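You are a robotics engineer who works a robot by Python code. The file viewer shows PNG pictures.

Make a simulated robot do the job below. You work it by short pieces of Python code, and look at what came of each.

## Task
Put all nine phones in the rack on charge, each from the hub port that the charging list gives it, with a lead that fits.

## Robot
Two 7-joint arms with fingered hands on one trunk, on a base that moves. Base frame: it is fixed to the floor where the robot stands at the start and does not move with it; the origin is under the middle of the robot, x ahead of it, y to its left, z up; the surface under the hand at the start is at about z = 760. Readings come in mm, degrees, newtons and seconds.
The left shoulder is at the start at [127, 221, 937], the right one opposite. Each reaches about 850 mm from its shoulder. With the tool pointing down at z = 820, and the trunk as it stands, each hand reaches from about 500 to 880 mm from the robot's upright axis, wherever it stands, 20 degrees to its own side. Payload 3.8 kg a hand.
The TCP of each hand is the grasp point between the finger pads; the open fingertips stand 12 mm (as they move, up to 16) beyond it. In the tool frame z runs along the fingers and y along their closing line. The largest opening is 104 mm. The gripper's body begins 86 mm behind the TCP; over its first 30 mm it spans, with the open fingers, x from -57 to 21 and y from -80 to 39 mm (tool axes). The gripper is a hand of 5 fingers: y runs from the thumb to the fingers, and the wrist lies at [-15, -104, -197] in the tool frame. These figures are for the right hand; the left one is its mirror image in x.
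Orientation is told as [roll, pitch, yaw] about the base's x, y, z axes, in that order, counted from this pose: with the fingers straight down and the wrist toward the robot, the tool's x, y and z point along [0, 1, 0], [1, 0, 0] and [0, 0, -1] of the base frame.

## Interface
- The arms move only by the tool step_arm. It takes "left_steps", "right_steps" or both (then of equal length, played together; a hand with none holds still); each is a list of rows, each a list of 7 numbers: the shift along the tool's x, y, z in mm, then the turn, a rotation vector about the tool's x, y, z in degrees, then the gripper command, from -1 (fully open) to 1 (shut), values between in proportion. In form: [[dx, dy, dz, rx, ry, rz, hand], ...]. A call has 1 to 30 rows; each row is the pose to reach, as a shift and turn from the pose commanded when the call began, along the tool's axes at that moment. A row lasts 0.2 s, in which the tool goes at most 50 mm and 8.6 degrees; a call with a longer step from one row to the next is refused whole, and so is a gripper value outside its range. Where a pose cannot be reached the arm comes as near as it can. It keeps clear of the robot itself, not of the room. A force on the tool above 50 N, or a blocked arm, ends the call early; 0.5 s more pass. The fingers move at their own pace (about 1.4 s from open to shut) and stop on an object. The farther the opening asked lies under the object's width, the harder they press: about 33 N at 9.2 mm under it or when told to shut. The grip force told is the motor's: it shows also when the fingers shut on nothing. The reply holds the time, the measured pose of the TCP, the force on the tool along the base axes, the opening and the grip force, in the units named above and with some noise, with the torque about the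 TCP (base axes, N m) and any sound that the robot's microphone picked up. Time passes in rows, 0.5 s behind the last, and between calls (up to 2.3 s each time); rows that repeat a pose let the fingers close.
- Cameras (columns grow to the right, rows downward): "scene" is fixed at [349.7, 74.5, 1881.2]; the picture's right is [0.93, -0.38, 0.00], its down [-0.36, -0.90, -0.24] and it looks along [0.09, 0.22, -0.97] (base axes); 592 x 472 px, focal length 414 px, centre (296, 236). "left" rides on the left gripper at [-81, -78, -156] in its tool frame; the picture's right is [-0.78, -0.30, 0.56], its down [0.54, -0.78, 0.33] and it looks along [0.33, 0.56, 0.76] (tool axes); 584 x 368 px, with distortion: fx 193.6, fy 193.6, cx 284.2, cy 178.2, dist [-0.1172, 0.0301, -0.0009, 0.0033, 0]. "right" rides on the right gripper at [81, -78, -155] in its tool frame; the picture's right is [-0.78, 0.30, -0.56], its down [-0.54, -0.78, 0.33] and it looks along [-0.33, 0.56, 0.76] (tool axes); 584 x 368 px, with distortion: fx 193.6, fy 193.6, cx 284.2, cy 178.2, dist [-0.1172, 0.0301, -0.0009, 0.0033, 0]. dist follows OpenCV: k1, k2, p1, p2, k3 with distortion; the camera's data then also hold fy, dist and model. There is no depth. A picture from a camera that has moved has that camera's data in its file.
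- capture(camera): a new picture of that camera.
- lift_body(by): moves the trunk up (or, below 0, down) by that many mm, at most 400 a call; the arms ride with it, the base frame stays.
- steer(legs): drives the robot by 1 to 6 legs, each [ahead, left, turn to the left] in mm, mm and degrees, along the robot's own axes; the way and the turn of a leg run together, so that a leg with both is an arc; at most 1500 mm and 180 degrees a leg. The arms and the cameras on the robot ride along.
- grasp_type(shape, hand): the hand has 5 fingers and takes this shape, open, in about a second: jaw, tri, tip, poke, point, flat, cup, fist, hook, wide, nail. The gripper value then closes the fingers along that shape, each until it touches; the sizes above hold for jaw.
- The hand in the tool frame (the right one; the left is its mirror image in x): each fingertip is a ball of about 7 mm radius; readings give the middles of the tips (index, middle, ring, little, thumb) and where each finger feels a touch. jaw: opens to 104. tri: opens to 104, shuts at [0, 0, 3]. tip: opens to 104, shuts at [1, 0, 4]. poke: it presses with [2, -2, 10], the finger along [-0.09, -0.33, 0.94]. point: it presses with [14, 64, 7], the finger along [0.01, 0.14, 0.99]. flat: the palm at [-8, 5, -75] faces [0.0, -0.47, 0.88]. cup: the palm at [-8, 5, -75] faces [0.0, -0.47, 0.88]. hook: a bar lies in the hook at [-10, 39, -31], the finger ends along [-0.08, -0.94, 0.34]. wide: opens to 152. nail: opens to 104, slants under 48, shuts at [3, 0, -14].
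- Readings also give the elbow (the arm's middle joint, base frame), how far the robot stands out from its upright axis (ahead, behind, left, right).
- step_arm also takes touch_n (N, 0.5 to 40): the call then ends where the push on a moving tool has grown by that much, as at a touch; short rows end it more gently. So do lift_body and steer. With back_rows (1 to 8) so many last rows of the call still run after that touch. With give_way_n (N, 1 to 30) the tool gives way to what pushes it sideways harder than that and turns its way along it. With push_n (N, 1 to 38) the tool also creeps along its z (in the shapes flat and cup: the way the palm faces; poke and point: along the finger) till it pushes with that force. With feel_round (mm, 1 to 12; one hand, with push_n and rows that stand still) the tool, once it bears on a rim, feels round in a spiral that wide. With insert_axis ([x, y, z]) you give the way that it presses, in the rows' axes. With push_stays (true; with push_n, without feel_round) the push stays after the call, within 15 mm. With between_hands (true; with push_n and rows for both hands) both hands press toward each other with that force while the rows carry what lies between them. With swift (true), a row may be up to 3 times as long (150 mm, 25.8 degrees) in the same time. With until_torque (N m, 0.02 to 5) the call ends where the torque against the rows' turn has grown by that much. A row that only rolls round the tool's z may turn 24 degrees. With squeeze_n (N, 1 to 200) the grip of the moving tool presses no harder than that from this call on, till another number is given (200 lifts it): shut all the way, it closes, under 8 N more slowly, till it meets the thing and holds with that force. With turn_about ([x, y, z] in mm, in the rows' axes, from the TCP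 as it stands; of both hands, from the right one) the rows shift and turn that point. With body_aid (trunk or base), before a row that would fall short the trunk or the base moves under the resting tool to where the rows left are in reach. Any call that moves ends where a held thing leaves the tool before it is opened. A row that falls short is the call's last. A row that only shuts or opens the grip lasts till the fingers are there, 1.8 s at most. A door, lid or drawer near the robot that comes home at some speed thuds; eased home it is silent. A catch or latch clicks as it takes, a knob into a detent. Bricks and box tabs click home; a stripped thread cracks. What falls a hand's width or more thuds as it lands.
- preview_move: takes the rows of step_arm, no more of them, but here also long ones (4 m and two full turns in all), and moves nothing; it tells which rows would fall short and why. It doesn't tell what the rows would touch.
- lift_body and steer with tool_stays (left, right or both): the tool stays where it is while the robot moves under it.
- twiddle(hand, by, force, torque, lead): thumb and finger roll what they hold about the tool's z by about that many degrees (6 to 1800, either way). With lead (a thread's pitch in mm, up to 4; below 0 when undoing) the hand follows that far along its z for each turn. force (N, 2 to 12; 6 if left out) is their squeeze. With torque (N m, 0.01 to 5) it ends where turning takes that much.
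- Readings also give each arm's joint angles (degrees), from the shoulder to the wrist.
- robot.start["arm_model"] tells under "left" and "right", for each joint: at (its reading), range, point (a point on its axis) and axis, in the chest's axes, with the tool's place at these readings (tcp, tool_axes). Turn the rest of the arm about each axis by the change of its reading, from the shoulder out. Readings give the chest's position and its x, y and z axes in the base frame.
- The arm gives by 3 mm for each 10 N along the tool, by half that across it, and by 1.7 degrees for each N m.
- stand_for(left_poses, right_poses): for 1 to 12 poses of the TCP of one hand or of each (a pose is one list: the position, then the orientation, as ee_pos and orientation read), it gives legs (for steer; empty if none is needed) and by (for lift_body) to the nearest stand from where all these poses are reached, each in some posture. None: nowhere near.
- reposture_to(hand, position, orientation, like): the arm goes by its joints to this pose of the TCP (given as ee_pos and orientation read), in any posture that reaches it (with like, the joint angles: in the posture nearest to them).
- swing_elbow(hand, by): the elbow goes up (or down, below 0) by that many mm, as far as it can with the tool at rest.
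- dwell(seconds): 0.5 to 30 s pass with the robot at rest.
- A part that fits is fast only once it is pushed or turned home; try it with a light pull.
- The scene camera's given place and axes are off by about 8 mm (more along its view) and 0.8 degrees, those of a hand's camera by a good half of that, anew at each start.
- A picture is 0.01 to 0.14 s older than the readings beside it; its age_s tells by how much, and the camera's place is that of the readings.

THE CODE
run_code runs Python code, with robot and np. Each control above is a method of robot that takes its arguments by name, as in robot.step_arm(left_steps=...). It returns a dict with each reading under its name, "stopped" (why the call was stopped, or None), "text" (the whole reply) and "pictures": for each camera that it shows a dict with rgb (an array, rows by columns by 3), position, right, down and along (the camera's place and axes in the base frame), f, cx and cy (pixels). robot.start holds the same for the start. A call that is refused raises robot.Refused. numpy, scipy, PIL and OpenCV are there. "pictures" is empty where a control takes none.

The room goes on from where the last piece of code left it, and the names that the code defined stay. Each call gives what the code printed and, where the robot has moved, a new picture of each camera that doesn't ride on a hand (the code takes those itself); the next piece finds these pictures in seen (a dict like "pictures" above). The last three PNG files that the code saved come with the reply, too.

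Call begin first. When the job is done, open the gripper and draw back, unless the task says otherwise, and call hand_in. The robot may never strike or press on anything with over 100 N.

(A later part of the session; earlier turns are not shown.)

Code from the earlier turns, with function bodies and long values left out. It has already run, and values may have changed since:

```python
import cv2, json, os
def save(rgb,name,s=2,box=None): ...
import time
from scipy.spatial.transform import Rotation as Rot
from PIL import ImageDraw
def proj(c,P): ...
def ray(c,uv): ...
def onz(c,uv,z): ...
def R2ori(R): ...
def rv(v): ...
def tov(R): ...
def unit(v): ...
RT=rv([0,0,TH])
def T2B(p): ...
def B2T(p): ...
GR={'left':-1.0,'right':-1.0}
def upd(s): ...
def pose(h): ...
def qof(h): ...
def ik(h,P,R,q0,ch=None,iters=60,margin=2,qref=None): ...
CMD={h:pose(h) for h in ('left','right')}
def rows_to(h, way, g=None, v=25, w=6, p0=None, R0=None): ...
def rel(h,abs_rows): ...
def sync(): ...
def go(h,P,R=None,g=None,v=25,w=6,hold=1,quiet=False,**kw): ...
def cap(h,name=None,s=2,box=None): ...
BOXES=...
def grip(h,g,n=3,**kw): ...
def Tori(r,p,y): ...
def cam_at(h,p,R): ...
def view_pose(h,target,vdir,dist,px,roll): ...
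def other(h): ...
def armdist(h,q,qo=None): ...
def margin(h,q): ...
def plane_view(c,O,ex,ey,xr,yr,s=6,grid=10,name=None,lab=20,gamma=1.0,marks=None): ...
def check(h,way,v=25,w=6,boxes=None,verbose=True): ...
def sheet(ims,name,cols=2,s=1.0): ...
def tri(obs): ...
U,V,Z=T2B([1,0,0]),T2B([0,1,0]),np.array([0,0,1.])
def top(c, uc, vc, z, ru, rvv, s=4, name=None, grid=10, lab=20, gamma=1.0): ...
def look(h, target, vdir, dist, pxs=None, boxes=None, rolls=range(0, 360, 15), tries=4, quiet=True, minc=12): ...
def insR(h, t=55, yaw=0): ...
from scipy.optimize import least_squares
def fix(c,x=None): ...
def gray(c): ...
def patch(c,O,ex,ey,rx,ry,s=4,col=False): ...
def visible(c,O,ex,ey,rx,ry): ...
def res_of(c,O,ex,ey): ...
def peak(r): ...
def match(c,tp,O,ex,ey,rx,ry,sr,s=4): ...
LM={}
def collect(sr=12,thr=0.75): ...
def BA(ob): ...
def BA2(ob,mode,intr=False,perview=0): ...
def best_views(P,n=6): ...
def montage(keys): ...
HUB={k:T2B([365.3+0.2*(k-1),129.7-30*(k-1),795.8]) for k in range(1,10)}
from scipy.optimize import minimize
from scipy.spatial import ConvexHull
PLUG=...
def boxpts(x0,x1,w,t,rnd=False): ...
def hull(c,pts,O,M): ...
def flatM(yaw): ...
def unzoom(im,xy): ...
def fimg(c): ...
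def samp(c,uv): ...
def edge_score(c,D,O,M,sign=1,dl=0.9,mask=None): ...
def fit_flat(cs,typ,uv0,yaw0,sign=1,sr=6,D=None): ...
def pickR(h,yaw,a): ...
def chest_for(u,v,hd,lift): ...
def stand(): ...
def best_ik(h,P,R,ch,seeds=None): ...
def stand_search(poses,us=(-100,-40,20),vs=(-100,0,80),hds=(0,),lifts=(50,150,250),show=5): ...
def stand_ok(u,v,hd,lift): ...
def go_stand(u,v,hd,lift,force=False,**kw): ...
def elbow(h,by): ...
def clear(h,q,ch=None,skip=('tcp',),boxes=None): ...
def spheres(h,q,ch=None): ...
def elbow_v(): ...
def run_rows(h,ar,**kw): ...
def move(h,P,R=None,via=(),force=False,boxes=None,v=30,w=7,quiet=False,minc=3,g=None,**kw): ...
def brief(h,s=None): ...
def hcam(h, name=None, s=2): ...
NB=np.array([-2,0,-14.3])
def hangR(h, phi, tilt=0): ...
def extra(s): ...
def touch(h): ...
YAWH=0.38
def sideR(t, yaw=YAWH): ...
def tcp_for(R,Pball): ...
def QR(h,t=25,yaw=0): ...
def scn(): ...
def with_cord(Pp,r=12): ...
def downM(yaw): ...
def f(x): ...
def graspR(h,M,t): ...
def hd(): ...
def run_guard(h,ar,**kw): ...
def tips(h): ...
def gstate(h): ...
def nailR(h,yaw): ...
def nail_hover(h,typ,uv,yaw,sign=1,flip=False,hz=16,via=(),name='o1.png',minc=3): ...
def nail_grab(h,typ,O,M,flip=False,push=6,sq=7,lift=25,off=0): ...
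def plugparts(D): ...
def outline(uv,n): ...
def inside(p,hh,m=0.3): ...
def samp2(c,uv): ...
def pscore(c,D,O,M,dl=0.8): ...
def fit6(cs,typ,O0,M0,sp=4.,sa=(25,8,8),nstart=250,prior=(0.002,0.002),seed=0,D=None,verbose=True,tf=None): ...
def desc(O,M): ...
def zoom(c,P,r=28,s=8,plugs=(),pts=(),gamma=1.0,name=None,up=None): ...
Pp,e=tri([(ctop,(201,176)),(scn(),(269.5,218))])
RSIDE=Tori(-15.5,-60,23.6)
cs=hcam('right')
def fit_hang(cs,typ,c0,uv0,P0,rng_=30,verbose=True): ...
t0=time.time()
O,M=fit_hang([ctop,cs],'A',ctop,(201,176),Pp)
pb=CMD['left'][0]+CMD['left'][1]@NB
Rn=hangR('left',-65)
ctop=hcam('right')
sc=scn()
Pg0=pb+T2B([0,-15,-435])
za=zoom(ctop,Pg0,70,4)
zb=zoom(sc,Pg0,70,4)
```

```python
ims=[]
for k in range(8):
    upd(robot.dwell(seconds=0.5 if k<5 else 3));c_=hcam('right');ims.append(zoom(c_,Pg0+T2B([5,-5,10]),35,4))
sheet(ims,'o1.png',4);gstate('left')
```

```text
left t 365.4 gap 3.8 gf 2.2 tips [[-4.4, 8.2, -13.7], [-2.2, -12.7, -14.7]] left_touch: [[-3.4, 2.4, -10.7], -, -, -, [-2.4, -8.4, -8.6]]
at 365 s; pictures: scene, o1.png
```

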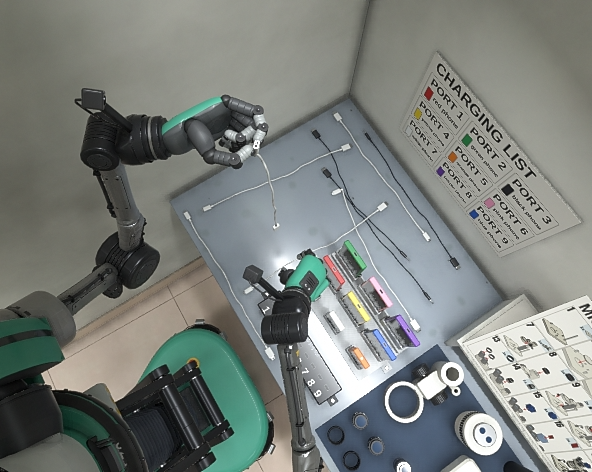

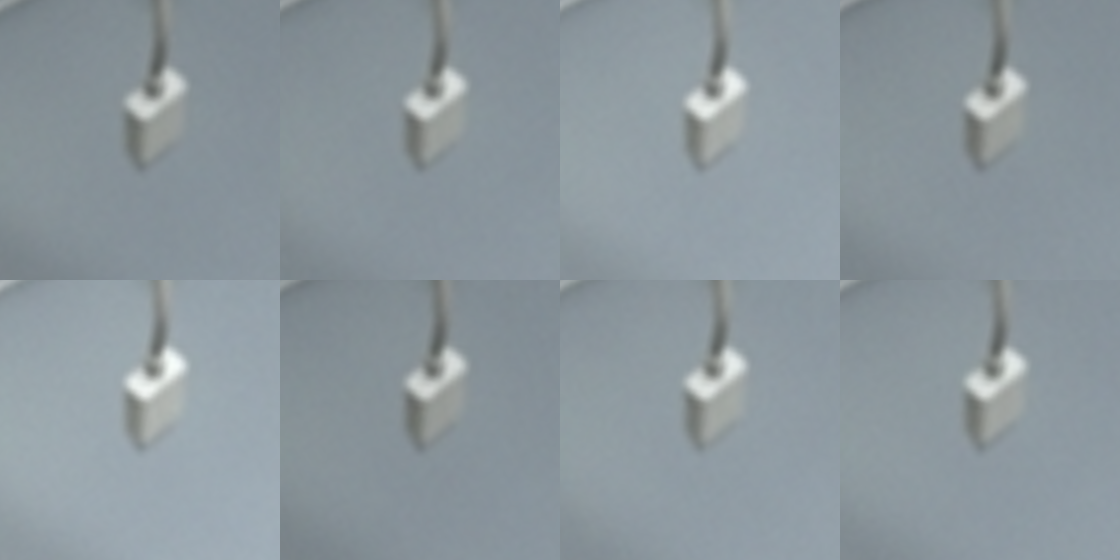

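```python
move('right',T2B([420,40,1030]),QR('right',20,10))
def Lball(P,R=None,**kw):
    R=CMD['left'][1] if R is None else R
    return move('left',T2B(P)-R@NB,R,**kw)
Rn=hangR('left',-30)
Lball([600,330,1240],Rn,v=15,w=5)
Lball([560,315,1140],v=12);Lball([480,285,1110],v=12)
c_=scn()
Lball([450,275,1230],v=12);Lball([450,275,1360],v=12);gstate('left')
move('right',T2B([440,160,990]),QR('right',25,10))
upd(robot.dwell(seconds=1))
ctop=hcam('right')
Pg0=T2B([450,275,925])
za=zoom(ctop,Pg0,70,4,name='o1.png')
```

```text
right T [ 420.3   42.3 1027.4] ori [20.4, -0.2, 20.4] F [0.3 0.1 0.6] gap 30.1 gf 0.0 q [ 63  32 -59 110  47 -74  63] elb [ 186 -334 1104]
left T [ 612.3  323.6 1238.8] ori [-90.1, -0.1, 70.1] F [ 0.1  0.6 -0.6] gap 3.8 gf 3.3 q [ 39  13   5  99   7 -46  92] elb [ 136  309 1014]
left T [ 571.5  309.2 1137.9] ori [-90.1, 0.0, 70.1] F [-0.4  0.3  0.4] gap 3.8 gf 2.7 q [ 21  12   5 107   3 -35  97] elb [ 59 304 963]
left T [ 492.9  277.7 1108.2] ori [-90.0, 0.0, 70.1] F [-0.  -0.6 -0.1] gap 3.8 gf 2.9 q [  3  12   3 123  -6 -34 107] elb [-21 305 939]
left T [ 461.   266.8 1228.4] ori [-90.0, -0.1, 70.1] F [-0.1  0.   0.1] gap 3.8 gf 2.8 q [ 15  16   3 136   0 -59 106] elb [ 36 328 958]
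left T [ 461.8  268.  1358.3] ori [-90.0, -0.1, 70.1] F [ 0.   0.2 -0.4] gap 3.8 gf 2.9 q [ 44  19   1 131   6 -81 103] elb [ 150  336 1030]
   left t 383.1 gap 3.8 gf 2.9 tips [[-4.4, 8.2, -13.7], [-2.2, -12.7, -14.7]] left_touch: [[-2.4, 3.6, -10.8], -, -, -, [-1.8, -8.1, -8.2]]
right T [440.9 159.6 990.3] ori [24.7, 0.2, 20.2] F [ 0.5 -0.3  0.1] gap 30.1 gf 0.1 q [ 63  12 -65  91  38 -68  67] elb [ 209 -235 1088]
at 386 s; pictures: scene, o1.png
```

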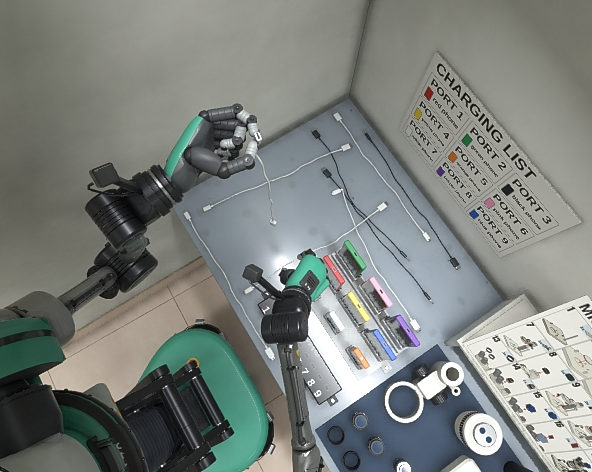

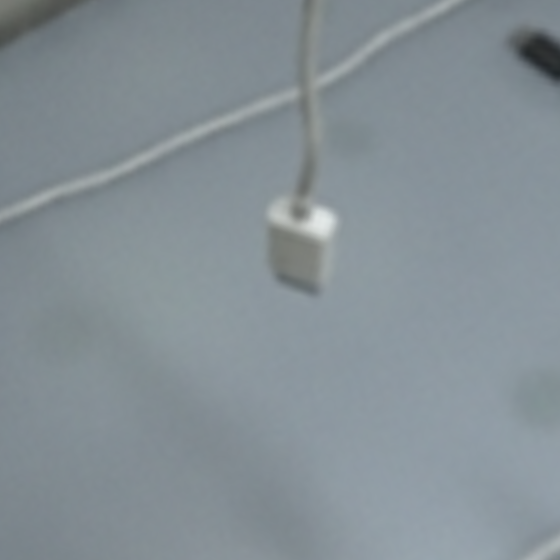

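```python
_,uv0=unzoom(za,(300,245));Pp=onz(ctop,uv0,927);print(B2T(Pp))
def H(c): 
    c=c.get('raw',c);d=dict(c);d.update(cam_at(c['hand'],c['tcp'],c['R']));d['raw']=c;return d
bx=with_cord(Pp)
cs=[ctop]
for az,el in ((55,42),(-5,38)):
    vd=T2B([np.cos(np.radians(az)),np.sin(np.radians(az)),-np.tan(np.radians(el))])
    c_=look('right',Pp,vd,115,pxs=[(90,200),(150,200),(120,270),(180,160),(200,280)],boxes=bx,quiet=False,tries=8)
    if c_ is not None: cs.append(H(c_));print('   rel',B2T(c_['tcp']-Pp).round(0),R2ori(RT.T@c_['R']).round(0))
O,M=fit_hang(cs,'A',ctop,uv0,Pp,rng_=15)
sheet([zoom(c_,O+Z*10,30,7,[(PLUG['A'],O,M)]) for c_ in cs],'o1.png',3)
```

```text
[459.6831778  278.94982538 927.        ]
right T [604.8 238.3 960.4] ori [-11.1, -42.7, 55.6] F [-0.6  0.2  0.3] gap 30.1 gf 0.0 q [ 64 -13 -66  35 -29  -9  71] elb [ 197 -106 1099]
   rel [145. -41.  33.] [-11. -43.  45.]
right T [528.8 171.7 954. ] ori [-16.9, -40.3, 15.8] F [-0.4  0.6  1. ] gap 30.1 gf 0.0 q [ 63 -14 -85  55 -22 -78  82] elb [ 188 -101 1086]
   rel [  69. -107.   27.] [-17. -40.   5.]
  scores [4.01, 3.99, 3.9]
  plug O [462.2 281.8 915.9] axis [ 0.056  0.067 -0.996] normal yaw 26.7
at 390 s; pictures: scene, o1.png
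```

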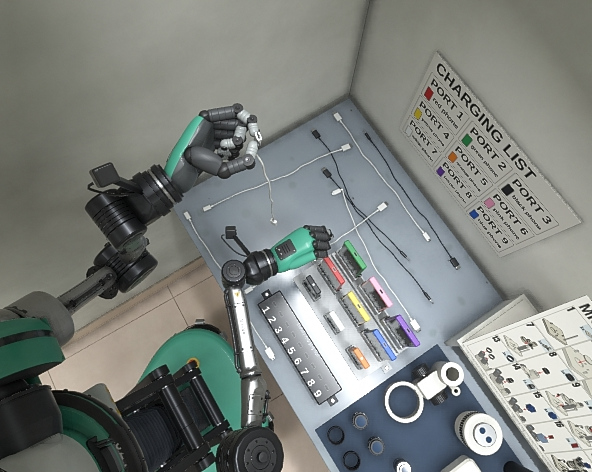

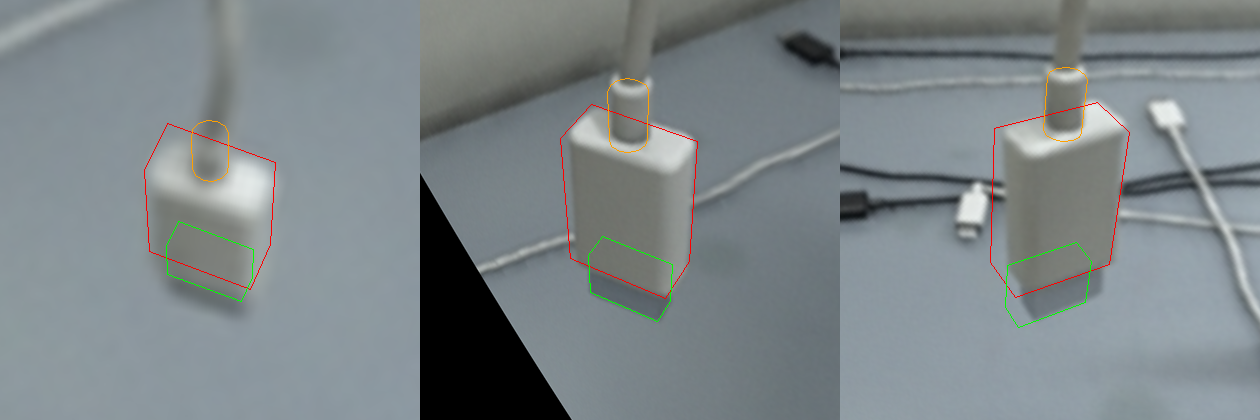

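```python
def box_edges(lo,hi,r,eye,step):
    out=[];lo=np.array(lo,float);hi=np.array(hi,float);E=np.eye(3)
    for a in range(3):
        b,c=[k for k in range(3) if k!=a]
        for sb in(-1,1):
            for sc_ in(-1,1):
                base=np.zeros(3);base[b]=(hi[b]-r if sb>0 else lo[b]+r);base[c]=(hi[c]-r if sc_>0 else lo[c]+r);base[a]=(lo[a]+hi[a])/2
                v=unit(eye-base);fb=v[b]*sb;fc=v[c]*sc_
                if fb<=0 and fc<=0: continue
                if fb>0 and fc>0:
                    if min(fb,fc)<0.18: continue
                    off=unit(E[b]*sb+E[c]*sc_);w=0.5
                else:
                    off=unit(np.cross(E[a],v));off*=np.sign(off@(E[b]*sb+E[c]*sc_));w=1.
                L=hi[a]-lo[a]-2*r-0.6;n=max(1,int(L/step))
                for t in (np.arange(n)+.5)/n-.5: out.append((base+off*r+E[a]*t*L,E[a],w))
    return out
def cyl_edges(x0,x1,rad,eye,step,ends=(True,True)):
    out=[];ex=np.array([1.,0,0]);v=unit(eye-np.array([(x0+x1)/2,0,0]));o=unit(np.cross(ex,v));f=np.cross(o,ex)
    n=max(1,int((x1-x0-1)/step))
    for t in (np.arange(n)+.5)/n:
        for sg in(-1,1): out.append((ex*(x0+.5+t*(x1-x0-1))+o*sg*rad,ex,1.))
    for x,sg,on in ((x0,-1,ends[0]),(x1,1,ends[1])):
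        if not on: continue
        side=-1 if v[0]*sg>0 else 1
        for a in np.linspace(-1.0,1.0,max(3,int(2*rad/step*1.5))):
            out.append((ex*x+rad*(np.cos(a)*f*side+np.sin(a)*o),-np.sin(a)*f*side+np.cos(a)*o,1.))
    return out
def hits_box(P,eye,lo,hi):
    d=eye-P
    with np.errstate(divide='ignore',invalid='ignore'):
        t1=(np.array(lo)-P)/d;t2=(np.array(hi)-P)/d
    return np.minimum(t1,t2).max(1).clip(0)<np.maximum(t1,t2).min(1)
def model_edges(D,eye,step=1.3):
    L,W,T=D['L'],D['W'],D['T']
    if D.get('round'):
        body=cyl_edges(-L,0,W/2,eye,step);sh=cyl_edges(0,D['sl'],D['sw']/2,eye,step,(False,True));k=0.85
    else:
        body=box_edges([-L,-W/2,-T/2],[0,W/2,T/2],D.get('r',1.2),eye,step)
        sh=[e for e in box_edges([-1,-D['sw']/2,-D['st']/2],[D['sl'],D['sw']/2,D['st']/2],0.5,eye,step) if e[0][0]>0.6 and e[2]==1];k=1
    rest=sh+cyl_edges(-L-D['bl'],-L,D['bw']/2,eye,step,(False,False))
    hid=hits_box(np.array([e[0] for e in rest]),eye,[-L,-W/2*k-.3,-T/2*k-.3],[0,W/2*k+.3,T/2*k+.3])
    es=body+[e for e,h_ in zip(rest,hid) if not h_]
    return np.array([e[0] for e in es]),np.array([e[1] for e in es]),np.array([e[2] for e in es])
def occluded(Pw,eye,caps):
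    m=np.zeros(len(Pw),bool);d=unit(eye-Pw.mean(0))
    for c_,r in caps:
        w=c_-Pw;t=w@d;m|=(t>-1)&(np.linalg.norm(w-t[:,None]*d,axis=1)<r)
    return m
def track(cs,D,O,M,iters=(3.,2.,1.5,1.,1.),so=1.2,caps=None,verbose=True,dims=(),sp=8.,sa=15.):
    # cs: cameras in the frame of O,M ; each view may shift sideways by about so mm
    offs=np.zeros((len(cs),2));O0,M0=O.copy(),M.copy();D=dict(D);D.pop('parts',None)
    for srm in iters:
        obs=[]
        for i,c in enumerate(cs):
            vd=unit(O-c['position']);e1=unit(np.cross(vd,[.3,.5,.8]));e2=np.cross(vd,e1);Oi=O+offs[i,0]*e1+offs[i,1]*e2
            X,Dv,w=model_edges(D,M.T@(c['position']-Oi))
            Pw=Oi+X@M.T
            if caps is not None:
                m=~occluded(Pw,c['position'],caps);X,Dv,w,Pw=X[m],Dv[m],w[m],Pw[m]
            uv=proj(c,Pw);t=proj(c,Pw+0.2*Dv@M.T)-uv;t/=np.linalg.norm(t,axis=1,keepdims=True)+1e-9;n=np.stack([-t[:,1],t[:,0]],-1)
            ppm=np.mean(res_of(c,Oi,e1,e2));sr=max(srm*ppm,1.3);ss=np.arange(-sr-1,sr+1.01,0.25)
            g=0
            for tt in(-0.7,0,0.7): g=g+samp2(c,(uv[:,None]+t[:,None]*tt+n[:,None]*ss[None,:,None]).reshape(-1,2)).reshape(len(uv),len(ss),3)/3
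            d=g[:,6:]-g[:,:-6];sm=ss[3:-3];G=np.sqrt(d.mean(2)**2+2*(d[...,0]-d[...,2])**2)
            pk=np.zeros_like(G,bool);pk[:,1:-1]=(G[:,1:-1]>=G[:,:-2])&(G[:,1:-1]>=G[:,2:])
            S=np.where(pk,np.sqrt(np.minimum(G,50))*np.exp(-0.5*(sm/(sr*0.8))**2),0);j=S.argmax(1);gg=G[np.arange(len(uv)),j]*(S.max(1)>0)
            ww=w*np.clip((gg-2.5)/10,0,1)
            obs.append((c,e1,e2,X,n,uv+n*sm[j][:,None],np.sqrt(ww)))
        def res(x):
            Mx=M@rv(x[3:6]);Ox=O+x[:3];r=[];o2=x[6:6+2*len(cs)].reshape(-1,2);dd=dict(zip(dims,x[6+2*len(cs):]))
            for i,(c,e1,e2,X,n,tg,w) in enumerate(obs):
                if dims:
                    X=X.copy();b=(X[:,0]<=0)&(X[:,0]>=-D['L'])
                    X[:,0]=np.where(X[:,0]<=0,X[:,0]*(1+dd.get('L',0)/D['L']),X[:,0]*(1+dd.get('sl',0)/D['sl']))
                    X[b,1]*=1+dd.get('W',0)/D['W'];X[b,2]*=1+dd.get('T',dd.get('W',0) if D.get('round') else 0)/D['T']
                r.append((((proj(c,Ox+o2[i,0]*e1+o2[i,1]*e2+X@Mx.T)-tg)*n).sum(1))*w/0.5)
            return np.concatenate(r),np.r_[o2.ravel()/so*2,(Ox-O0)/sp,tov(M0.T@Mx)/sa,x[6+2*len(cs):]/3]
        def f(x):
            a,b=res(x);return np.r_[np.sign(a)*np.sqrt(2*np.log1p(a*a)),b]
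        r=least_squares(f,np.r_[np.zeros(6),offs.ravel(),np.zeros(len(dims))],max_nfev=15)
        O=O+r.x[:3];M=M@rv(r.x[3:6]);offs=r.x[6:6+2*len(cs)].reshape(-1,2)
        for k,dv in zip(dims,r.x[6+2*len(cs):]): D[k]+=dv
        if D.get('round'): D['T']=D['W']
    a,_=res(np.r_[np.zeros(6),offs.ravel(),np.zeros(len(dims))]);w=np.concatenate([o[6] for o in obs])
    Os=[O+offs[i,0]*o[1]+offs[i,1]*o[2] for i,o in enumerate(obs)]
    if verbose: print('  track inl',round(float(((np.abs(a)<1)&(w>.4)).mean()),2),'offs',np.linalg.norm(offs,axis=1).round(1),'moved',np.linalg.norm(O-O0).round(1),tov(M0.T@M).round(1),{k:round(D[k],1) for k in dims})
    return O,M,Os,D
O,M,Os,D=track(cs,PLUG['A'],O,M,dims=('L','W','T','sl'));desc(O,M)
sheet([zoom(c_,O+Z*10,30,7,[(D,o_,M)]) for c_,o_ in zip(cs,Os)],'o1.png',3)
```

```text
track inl 0.73 offs [1.1 0.4 0.6] moved 2.7 [-0.7  4.5 -2. ] {'L': np.float64(23.4), 'W': np.float64(14.6), 'T': np.float64(8.9), 'sl': np.float64(7.6)}
  plug O [460.8 279.6 916.9] axis [ 0.002  0.    -1.   ] normal yaw 27.5
at 390 s; pictures: o1.png
```

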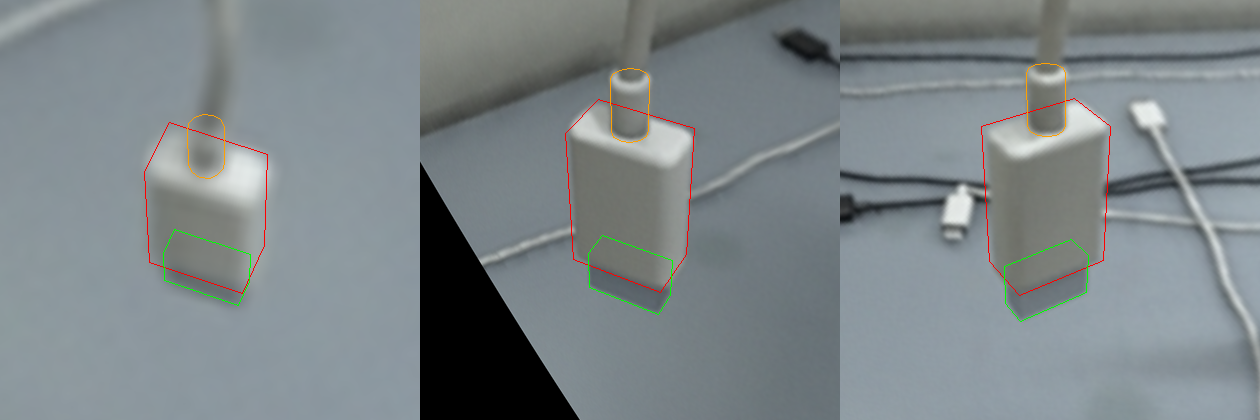

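```python
PLUG['A'].update(L=23.7,W=15.3,T=8.4,sl=8.)
def hang_grab(h,typ,O,M,t=25,s_=None,sq=6,via=None,name='o1.png',close=True):
    D=PLUG[typ];s_=s_ or D['L']*0.62;sg=1 if h=='right' else -1
    Rg=graspR(h,M,t);Pb=O-M[:,0]*s_;w=M[:,1]*sg;Pt=tcp_for(Rg,Pb)
    if abs(GR[h]-0.45)>.03: grip(h,0.45,1)
    p0,R0=CMD[h]
    if via is None: via=[(Pt-w*70+Z*35,Rot.from_matrix([R0,Rg]).mean().as_matrix())]
    if move(h,Pt-w*24,Rg,via=via,boxes=with_cord(O,4),quiet=True,minc=0) is None: return None
    c=hcam(h);O2,M2,Os,_=track([c],D,O,M,sp=1.5,sa=1.0,so=0.01,iters=(2.5,1.5,1.))
    i1=zoom(c,Pb,30,6,[(D,O2,M2)]);dO=O2-O
    move(h,Pt+dO,Rg,v=8,force=True,quiet=True)
    if close:
        grip(h,0.72,1);grip(h,1.0,4,squeeze_n=sq);gstate(h)
    c=hcam(h);sheet([i1,zoom(c,Pb,30,6,[(D,O2,M2)])],name)
    p,Rr=pose(h);return Rr.T@(O2-p),Rr.T@M2
inh=hang_grab('right','A',O,M)
for sq in (6,12,20):
    grip('right',1.0,2,squeeze_n=sq)
    for k in range(2):
        upd(robot.dwell(seconds=5));gstate('right')
grip('right',1.0,2,squeeze_n=8);gstate('right');gstate('left')
```

```text
track inl 0.82 offs [0.] moved 2.2 [-0.9 -0.  -0. ] {}
   right t 397.2 gap 5.0 gf 5.8 tips [[1.7, 8.5, 4.0], [-0.1, -9.9, 2.8]] right_touch: [[1.2, 4.0, 4.3], -, -, -, [0.6, -4.1, 3.0]]
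   right t 402.7 gap 5.9 gf 5.8 tips [[1.7, 8.5, 4.0], [-0.8, -9.5, 1.6]] right_touch: [[1.3, 3.9, 2.8], -, -, -, [0.7, -5.8, 3.0]]
   right t 407.7 gap 5.9 gf 6.3 tips [[1.7, 8.5, 4.0], [-0.8, -9.5, 1.6]] right_touch: [[0.3, 3.3, 3.4], -, -, -, [1.3, -5.1, 2.8]]
   right t 413.4 gap 4.2 gf 11.9 tips [[1.7, 8.5, 4.0], [-0.1, -9.5, 2.6]] right_touch: [[0.6, 3.4, 3.3], -, -, -, [1.0, -5.0, 3.4]]
   right t 418.4 gap 4.2 gf 11.6 tips [[1.7, 8.5, 4.0], [-0.1, -9.5, 2.6]] right_touch: [[1.3, 3.3, 2.6], -, -, -, [1.4, -5.2, 3.7]]
   right t 424.2 gap 2.2 gf 20.1 tips [[1.0, 6.4, 3.9], [0.4, -8.9, 3.7]] right_touch: [[0.9, 3.3, 4.0], -, -, -, [0.8, -4.9, 3.7]]
   right t 429.2 gap 2.2 gf 20.0 tips [[1.0, 6.4, 3.9], [0.4, -8.9, 3.7]] right_touch: [[1.2, 2.9, 3.4], -, -, -, [1.5, -5.4, 2.5]]
   right t 430.1 gap 2.9 gf 8.5 tips [[0.3, 7.8, 3.9], [1.1, -9.7, 3.0]] right_touch: [[0.5, 3.7, 4.0], -, -, -, [1.5, -3.7, 2.8]]
   left t 430.1 gap 3.8 gf 2.9 tips [[-4.4, 8.2, -13.7], [-2.2, -12.7, -14.7]] left_touch: [[-3.3, 2.7, -11.4], -, -, -, [-0.7, -7.8, -8.0]]
at 430 s; pictures: scene, o1.png
```

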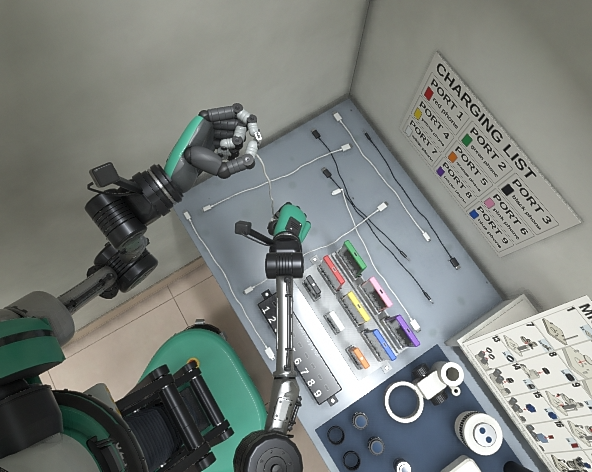

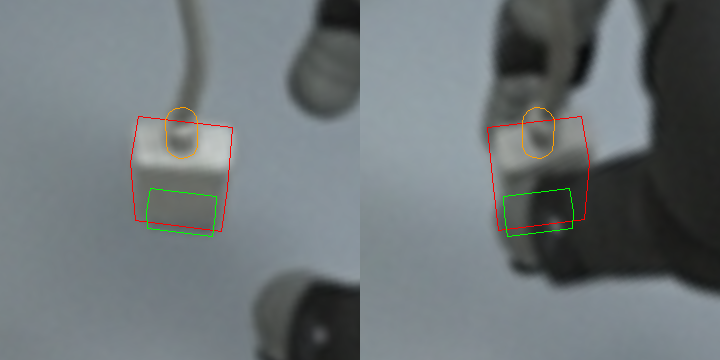

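```python
def both(PL,RL,PR,RR,v=20,w=6,check_=True):
    wl=[(np.asarray(PL,float),RL)];wr=[(np.asarray(PR,float),RR)]
    n=max(len(rows_to('left',wl,None,v,w)),len(rows_to('right',wr,None,v,w)))
    def seq(h,P,R):
        p0,R0=CMD[h];d=tov(R0.T@R);return [(p0+(P-p0)*i/n,R0@rv(d*i/n),GR[h]) for i in range(1,n+1)]
    a,b=seq('left',wl[0][0],RL),seq('right',wr[0][0],RR)
    ql,qr=qof('left'),qof('right');ad=1e9;cl=(1e9,'');dm=0;me=0
    for x,y in zip(a,b):
        ql,e1=ik('left',x[0],x[1],ql,margin=.5);qr,e2=ik('right',y[0],y[1],qr,margin=.5);me=max(me,e1,e2)
        ad=min(ad,armdist('left',ql,qr));cl=min(cl,clear('left',ql),clear('right',qr));dm=max(dm,np.linalg.norm(x[0]-y[0]))
    if check_ and (me>3 or ad<10 or (cl[0]<3 and cl[1]!='elbow-lwall')): print('  NOT MOVED both',round(me,1),round(ad),cl);return None
    a+=a[-1:];b+=b[-1:]
    while a:
        k=30
        if stand()[1]+514>485:
            if elbow_v()>448: extra(upd(robot.swing_elbow(hand='left',by=-35.)))
            k=int(np.clip((470-elbow_v())/14,2,30))
        pa,pb_,a,b=a[:k],b[:k],a[k:],b[k:]
        s=upd(robot.step_arm(left_steps=rel('left',pa),right_steps=rel('right',pb_)));extra(s)
        CMD['left']=pa[-1][:2];CMD['right']=pb_[-1][:2]
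        e=[np.linalg.norm(pose(h)[0]-CMD[h][0]) for h in('left','right')]
        if s['stopped'] or max(e)>8: sync();print('  !! both ended early',e);return None
        for h,e_ in zip(('left','right'),e):
            if e_>2.5: CMD[h]=pose(h)
    brief('left');brief('right');print('  hands apart',hd(),'max',round(dm));return s
def plugR(inh,yaw=YAWH):
    # tool orientation that stands the held plug upright, wide face along the row
    return downM(yaw)@inh[1].T
def plugP(inh,R,target): return target-R@inh[0]
print(inh[0].round(1),inh[1].round(2))
RI=plugR(inh)
ok=both(T2B([470,300,1200]),Tori(-35,-30,25),T2B([420,150,990]),RI)
if ok: ok=both(T2B([470,180,1080]),Tori(-10,-25,0),T2B([380,-60,960]),RI)
gstate('left');gstate('right')
c=cap('left','left.png',1.5)
```

```text
[-5.9 -0.6 14.7] [[-0.42  0.91  0.02]
 [ 0.   -0.02  1.  ]
 [ 0.91  0.42  0.01]]
left T [ 472.4  299.5 1200.9] ori [-35.0, -30.0, 35.9] F [-0.2  0.5  0.7] gap 3.8 gf 2.8 q [ 28  37   6 126  32 -72  47] elb [  73  419 1026]
right T [420.9 147.6 990.5] ori [24.9, 0.3, 9.5] F [-0.   1.6  0.3] gap 4.4 gf 8.2 q [ 80  18 -86  99  41 -66  97] elb [ 233 -261 1162]
  hands apart 265 max 404
left T [ 469.3  180.9 1079.9] ori [-9.9, -25.3, 10.3] F [ 0.  -0.5  0. ] gap 3.8 gf 3.2 q [ 30  35 -20 124  21 -73  38] elb [  84  397 1019]
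right T [380.1 -60.4 960.5] ori [25.0, 0.0, 10.0] F [ 0.3 -0.2  0.2] gap 4.4 gf 8.3 q [ 75  60 -87 125  43 -51  87] elb [ 109 -440 1172]
  hands apart 284 max 283
   left t 439.5 gap 3.8 gf 3.2 tips [[-4.4, 8.2, -13.7], [-2.2, -12.7, -14.7]] left_touch: [[-3.0, 3.0, -10.8], -, -, -, [-2.2, -7.6, -7.4]]
   right t 439.5 gap 4.4 gf 8.3 tips [[1.3, 7.8, 3.6], [0.0, -9.8, 3.7]] right_touch: [[0.9, 2.3, 4.0], -, -, -, [0.4, -4.2, 3.3]]
at 439 s; pictures: scene, left.png
```

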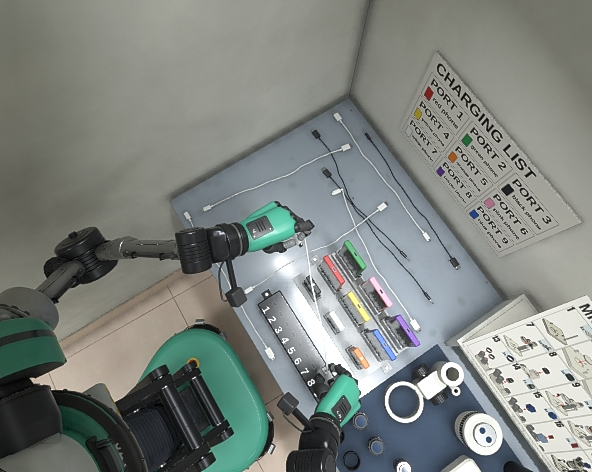

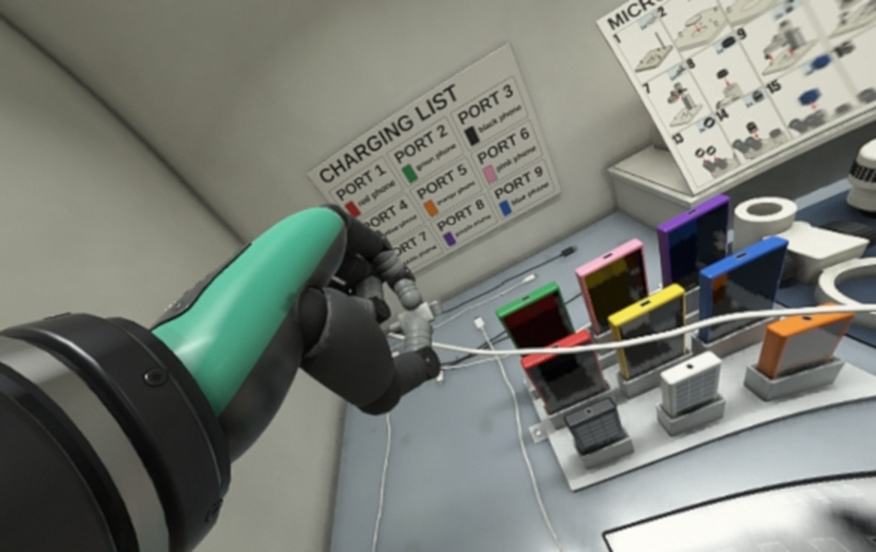

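```python
DA=PLUG['A']
def hoverP(inh,R,sock,D,hz): return plugP(inh,R,sock+Z*(D['sl']+hz))
ok=both(T2B([450,50,1020]),Tori(-10,-25,0),hoverP(inh,RI,HUB[9],DA,90),RI)
ok=both(T2B([430,30,990]),Tori(-10,-25,0),hoverP(inh,RI,HUB[9],DA,12),RI,v=12)
def hub_offset(c,keys=None):
    out=[]
    for k in keys or range(1,10):
        L=LM['d%d'%k]
        if not visible(c,L['P'],L['ex'],L['ey'],L['rx'],L['ry']): continue
        P,sc_=match(c,L['tp'],L['P'],L['ex'],L['ey'],L['rx'],L['ry'],5)
        if sc_>0.8: out.append((k,B2T(P-L['P'])[:2].round(2).tolist()))
    return out
def portrect(k,w=14.4,t=7.): return HUB[k]+np.array([[a*t/2,b*w/2,0] for a,b in((-1,-1),(-1,1),(1,1),(1,-1),(-1,-1))])@RT.T
def held(h,inh):
    p,R=pose(h);return p+R@inh[0],R@inh[1]
c=hcam('right');print(hub_offset(c))
O,M=held('right',inh)
cl=hcam('left')
sheet([zoom(c,HUB[9]+V*10,45,7,[(DA,O,M)],[portrect(k) for k in (7,8,9)],gamma=.7),zoom(cl,HUB[9]+Z*15,45,7,[(DA,O,M)],[portrect(k) for k in (7,8,9)],gamma=.7)],'o1.png')
```

```text
left T [ 448.3   49.8 1018.3] ori [-9.9, -25.3, 10.3] F [-0.8 -0.3  0.1] gap 3.8 gf 2.7 q [ 30  20 -39 121  -3 -75  48] elb [ 92 325 984]
right T [ 368.3 -113.   910.5] ori [25.1, 0.0, 9.9] F [ 0.1 -0.2 -0.8] gap 4.4 gf 8.3 q [ 72  69 -92 125  38 -41  85] elb [  75 -462 1172]
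  hands apart 211 max 274
  NOT MOVED both 0.0 55 (-37, 'h1-micro')
[(1, [0.67, -0.28]), (2, [0.32, -0.53]), (3, [0.57, -0.84]), (4, [0.46, -0.9]), (5, [0.14, -0.72])]
at 442 s; pictures: scene, o1.png
```

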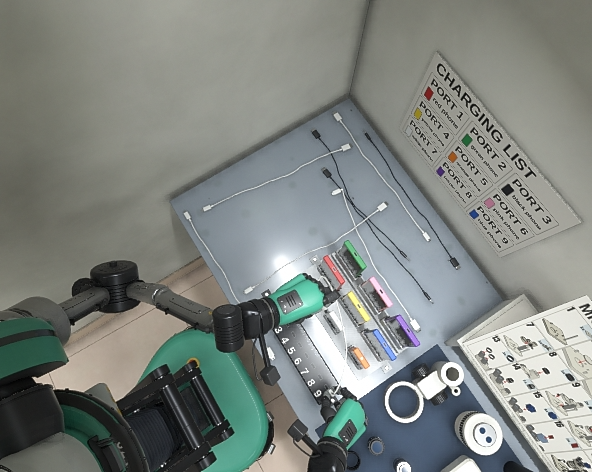

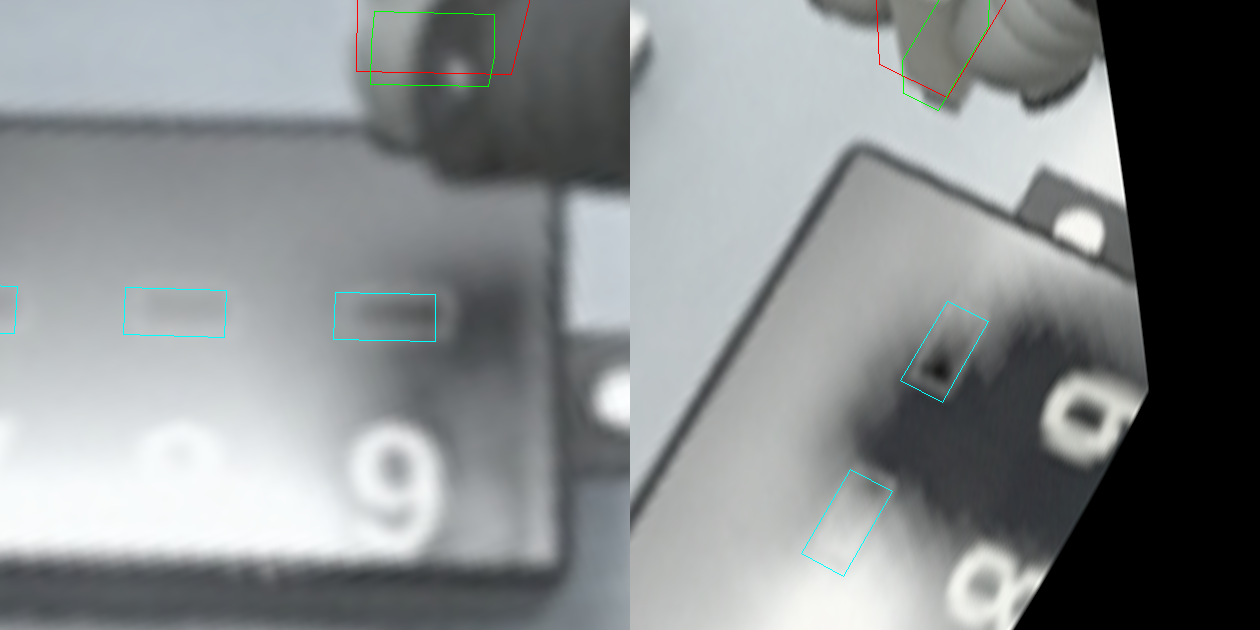

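```python
del BOXES['micro'];BOXES['micro1']=([280,-600,760],[530,-175,803]);BOXES['micro2']=([530,-700,760],[760,-180,900])
ok=both(T2B([430,30,975]),Tori(0,-12,-15),hoverP(inh,RI,HUB[9],DA,10),RI,v=12)
c=hcam('right');print(hub_offset(c))
O,M=held('right',inh)
cl=hcam('left');print(hub_offset(cl))
sheet([zoom(c,HUB[9]+V*10,45,7,[(DA,O,M)],[portrect(k) for k in (7,8,9)],gamma=.7),zoom(cl,HUB[9]+Z*15,45,7,[(DA,O,M)],[portrect(k) for k in (7,8,9)],gamma=.7)],'o1.png')
save(cl['rgb'],'left.png',1.5)
```

```text
left T [429.4  31.1 975.7] ori [0.1, -12.0, -4.6] F [ 0.7 -0.4 -0.5] gap 3.9 gf 2.7 q [ 36  19 -42 115  10 -82  35] elb [115 316 996]
right T [ 368.3 -110.5  831.5] ori [25.1, 0.0, 9.9] F [-0.8 -0.4  0.2] gap 4.4 gf 8.3 q [ 61  63 -92 116  24 -34  92] elb [  83 -449 1136]
  hands apart 211 max 212
[(1, [1.37, 1.54]), (2, [1.0, 1.18]), (3, [1.32, 0.92]), (4, [1.1, 0.88]), (5, [1.04, 0.58]), (6, [0.92, 0.51])]
[(1, [1.29, -0.95]), (2, [1.19, -0.95]), (9, [0.97, -0.41])]
at 444 s; pictures: scene, o1.png, left.png
```

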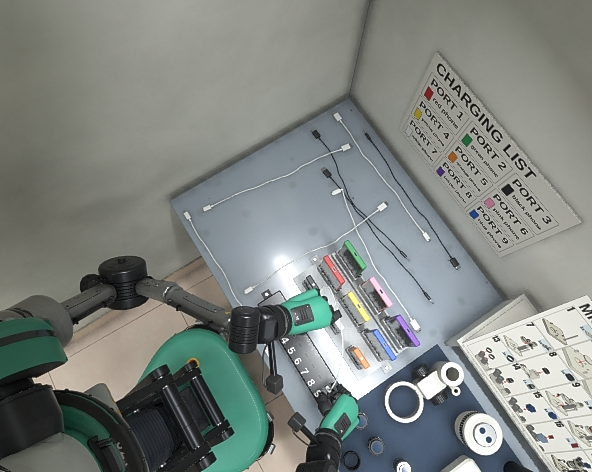

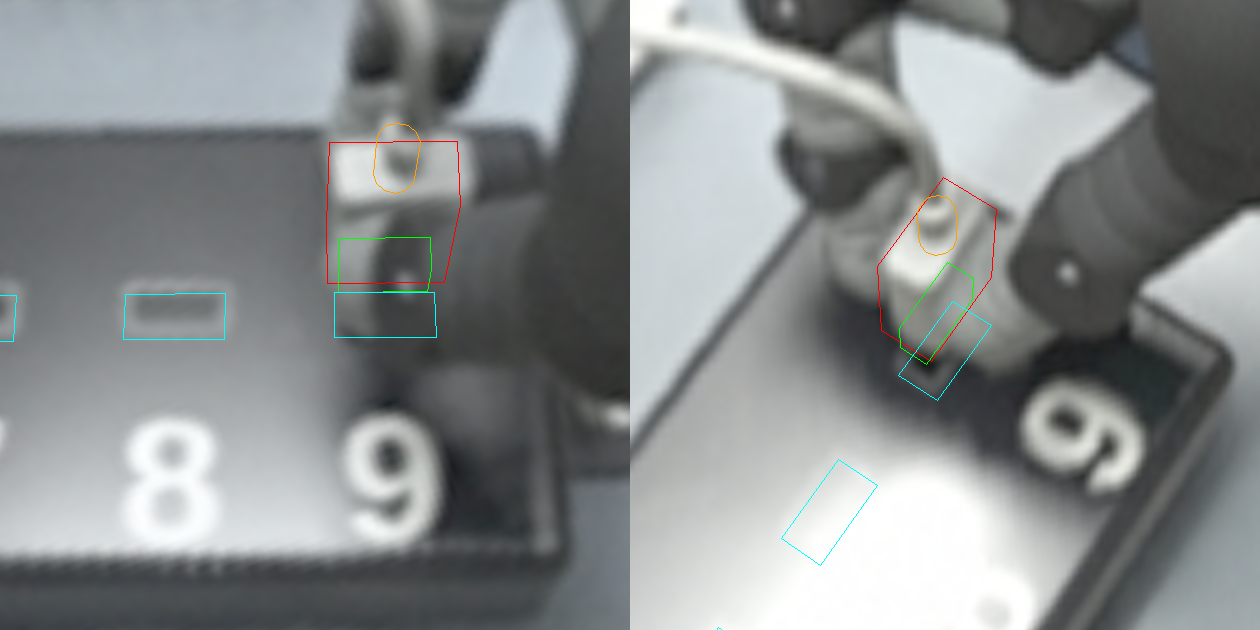

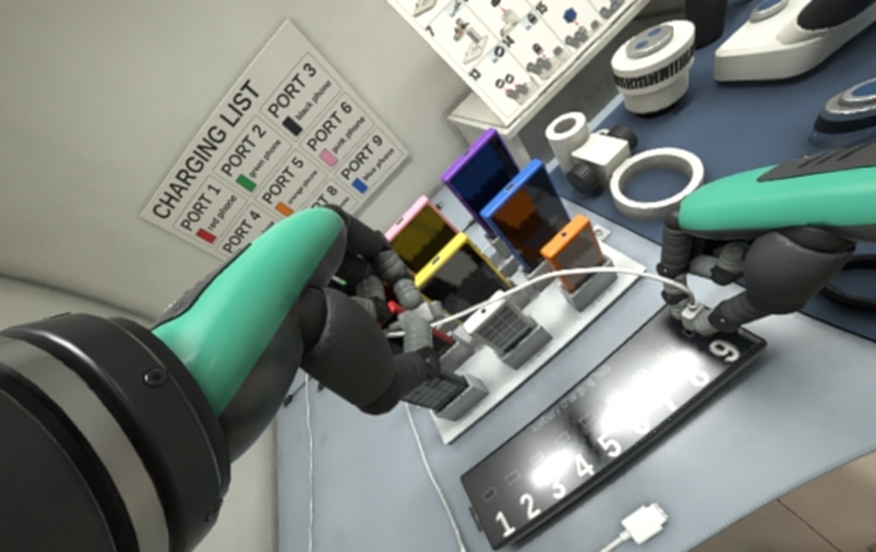

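```python
sock=HUB[9]+T2B([1.0,0.5,0])
grip('right',1.0,2,squeeze_n=15)
go('right',hoverP(inh,RI,sock,DA,3),RI,v=3)
def depth(h,inh,D,sock): 
    O,M=held(h,inh);return B2T(O+M[:,0]*D['sl']-sock).round(1)
print(depth('right',inh,DA,sock))
s=go('right',hoverP(inh,RI,sock,DA,-7),RI,v=0.7,touch_n=4);print(depth('right',inh,DA,sock));gstate('right')
```

```text
right T [ 369.2 -111.   822.9] ori [25.1, -0.1, 10.1] F [-0.4  0.3 -0.2] gap 3.4 gf 14.6 q [ 60  62 -92 114  24 -34  92] elb [  82 -447 1135]
[ 0.8 -0.3  3.3]
  >> stopped in row 12 (right hand): touch
right T [ 368.9 -112.   817.8] ori [25.0, -0.1, 9.8] F [-0.3  0.4  1.4] gap 3.4 gf 15.2 q [ 59  62 -92 114  23 -34  92] elb [  85 -447 1131]
[ 0.5 -1.3 -1.8]
   right t 448.9 gap 3.4 gf 15.2 tips [[1.3, 7.8, 3.6], [1.0, -9.2, 3.3]] right_touch: [[0.6, 4.2, 3.2], -, -, -, [1.5, -4.0, 3.2]]
at 449 s; pictures: scene
```

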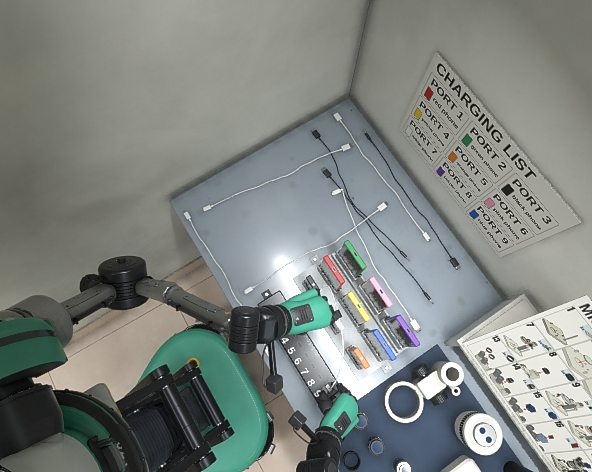

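```python
def feel(h,inh,D,sock,push=12,rad=3,n=10):
    p,Rc=CMD[h];ax=[float(a) for a in Rc.T@(-Z)]
    s=run_rows(h,[(p,Rc,GR[h])]*n,push_n=push,feel_round=rad,insert_axis=ax);brief(h);print('  tip vs socket',depth(h,inh,D,sock));gstate(h);return s
s=feel('right',inh,DA,sock)
c=hcam('right');cl=hcam('left');O,M=held('right',inh)
sheet([zoom(c,HUB[9]+Z*10,30,8,[(DA,O,M)],[portrect(k) for k in (8,9)],gamma=.7),zoom(cl,HUB[9]+Z*10,30,8,[(DA,O,M)],[portrect(k) for k in (8,9)],gamma=.7)],'o1.png')
```

```text
>> the right tool went since the first touch: [-2.1, -0.7, -5.1] | stopped in row 10 (right hand): it sank and bears again, or is held from two sides; the commanded pose is now the measured one
right T [ 367.1 -110.1  811.5] ori [25.1, -0.5, 8.9] F [-0.3  0.1  6.2] gap 3.4 gf 14.8 q [ 55  62 -89 114  19 -34  94] elb [  77 -444 1120]
  tip vs socket [-1.1  0.6 -8.1]
   right t 462.9 gap 3.4 gf 14.8 tips [[4.3, 7.3, 4.1], [1.6, -9.3, 2.8]] right_touch: [[2.5, 4.2, 3.7], -, -, -, [2.1, -4.2, 2.8]]
at 463 s; pictures: scene, o1.png
```

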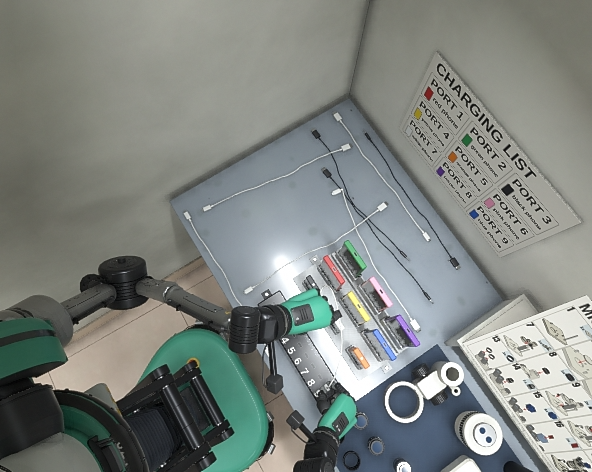

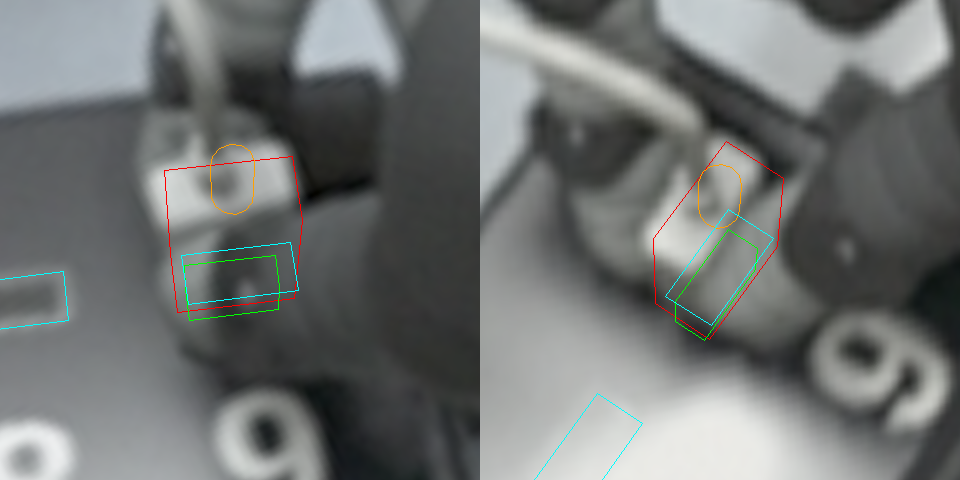

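```python
def push(h,inh,D,sock,f=12,n=10):
    p,Rc=CMD[h];ax=[float(a) for a in Rc.T@(-Z)]
    try: s=run_rows(h,[(p,Rc,GR[h])]*n,push_n=f,insert_axis=ax)
    except robot.Refused as e: print(e);return
    brief(h);print('  tip vs socket',depth(h,inh,D,sock));gstate(h);return s
s=push('right',inh,DA,sock,14,10)
print(s['text'])
```

```text
right T [ 368.7 -110.5  810.5] ori [25.4, -0.8, 9.0] F [-1.  -1.9 11.9] gap 3.1 gf 14.9 q [ 55  62 -89 113  19 -34  94] elb [  80 -443 1122]
  tip vs socket [ 0.6  0.3 -9.1]
   right t 465.1 gap 3.1 gf 14.9 tips [[4.3, 7.3, 4.1], [3.2, -8.9, 2.3]] right_touch: [[3.0, 2.6, 3.8], -, -, -, [2.9, -5.4, 3.5]]
t: 465.1
left_ee_pos: [414.8, 108.3, 976.8]
left_orientation: [0.1, -12.1, -4.6]
left_ft_force: [-0.4, -0.4, -1.4]
left_mean force: [0.04, 0.11, 0.06]
left_wrist_torque: [0.01, 0.02, 0.01]
left_finger_gap: 3.9
left_gripper_force: 3.0
left_shape: nail
left_fingertips: [[-4.4, 8.2, -13.7], [8.7, -3.8, -53.2], [24.8, -6.3, -60.8], [36.3, -7.0, -67.6], [-2.2, -12.7, -14.7]]
left_touch: [[-3.1, 2.7, -11.0], -, -, -, [-2.1, -8.2, -8.6]]
left_joint angles: [35.6, 18.7, -42.3, 114.7, 10.3, -82.0, 34.8]
left_elbow: [58.1, 331.4, 995.3]
right_ee_pos: [382.7, -41.5, 810.5]
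right_orientation: [25.4, -0.8, 9.0]
right_ft_force: [-1.0, -2.5, 13.9]
right_mean force: [-0.66, -2.01, 11.9]
right_wrist_torque: [0.02, 0.03, 0.0]
right_finger_gap: 3.1
right_gripper_force: 14.9
right_shape: tip
right_fingertips: [[4.3, 7.3, 4.1], [-7.6, -2.0, -59.3], [-25.4, -4.3, -64.8], [-36.9, -5.3, -69.5], [3.2, -8.9, 2.3]]
right_touch: [[3.0, 2.6, 3.8], -, -, -, [2.9, -5.4, 3.5]]
right_joint angles: [54.8, 61.5, -89.0, 113.0, 18.8, -33.6, 94.4]
right_elbow: [159.8, -420.5, 1122.2]
right joints allow a turn about the tool's z of: [140.0, -340.0]
trunk travel left (down, up): [-297.0, 159.0]
robot x, y, heading: [-78.0, 3.7, 10.3]
stands out: [549.0, 387.0, 362.0, 531.0]
chest position: [-92.0, 3.1, 1225.9]
chest axes: [[0.9809, 0.1827, -0.0666], [-0.1831, 0.9831, 0.0], [0.0655, 0.0122, 0.9978]]
at 465 s; pictures: scene
```

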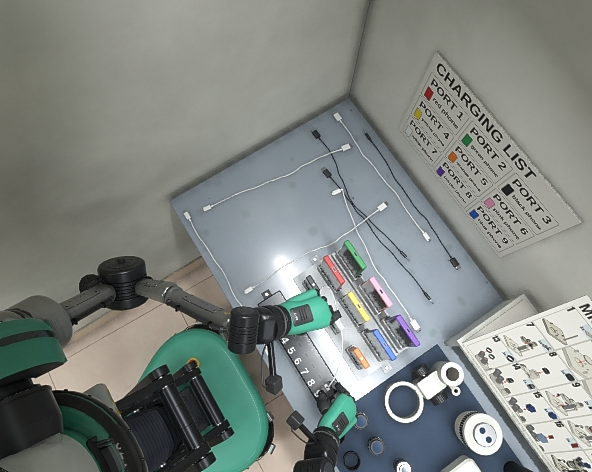

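```python
def let_go(h,side=45,up=35,g=0.62):
    p,Rc=CMD[h];sg=1 if h=='right' else -1
    grip(h,g,2);go(h,p+Z*up*0.4-V*sg*side*0.6,v=6,quiet=True,hold=0,touch_n=6);go(h,p+Z*up-V*sg*side,v=10,touch_n=6)
let_go('right')
c1=hcam('right');cl=hcam('left')
bx=dict(BOXES);bx['p9']=([340,-130,790],[400,60,900])
c2=look('right',HUB[9]+Z*8,T2B([1,0.35,-0.3]),100,boxes=bx,quiet=False,tries=8,pxs=[(90,200),(150,200),(120,270),(180,160),(200,280),(100,100),(200,80)])
Mi=downM(YAWH)
ims=[zoom(c_,HUB[9]+Z*10,28,8,[(DA,HUB[9],Mi)],[portrect(8)],gamma=.7) for c_ in (c1,cl)+((H(c2),) if c2 is not None else ())]
sheet(ims,'o1.png',3)
```

```text
right T [ 365.3 -155.8  839.9] ori [25.0, -0.6, 9.0] F [ 0.1 -0.   0.1] gap 18.2 gf 0.1 q [ 59  70 -89 117  28 -30  86] elb [  54 -465 1152]
  !! short 8.4 0.4
right T [ 474.3 -177.8  824.6] ori [-32.1, -46.8, 52.0] F [ 0.1  1.  -0.2] gap 18.2 gf 0.1 q [ 38  53 -80  92 -79 -43 120] elb [  67 -416 1062]
at 474 s; pictures: scene, o1.png
```

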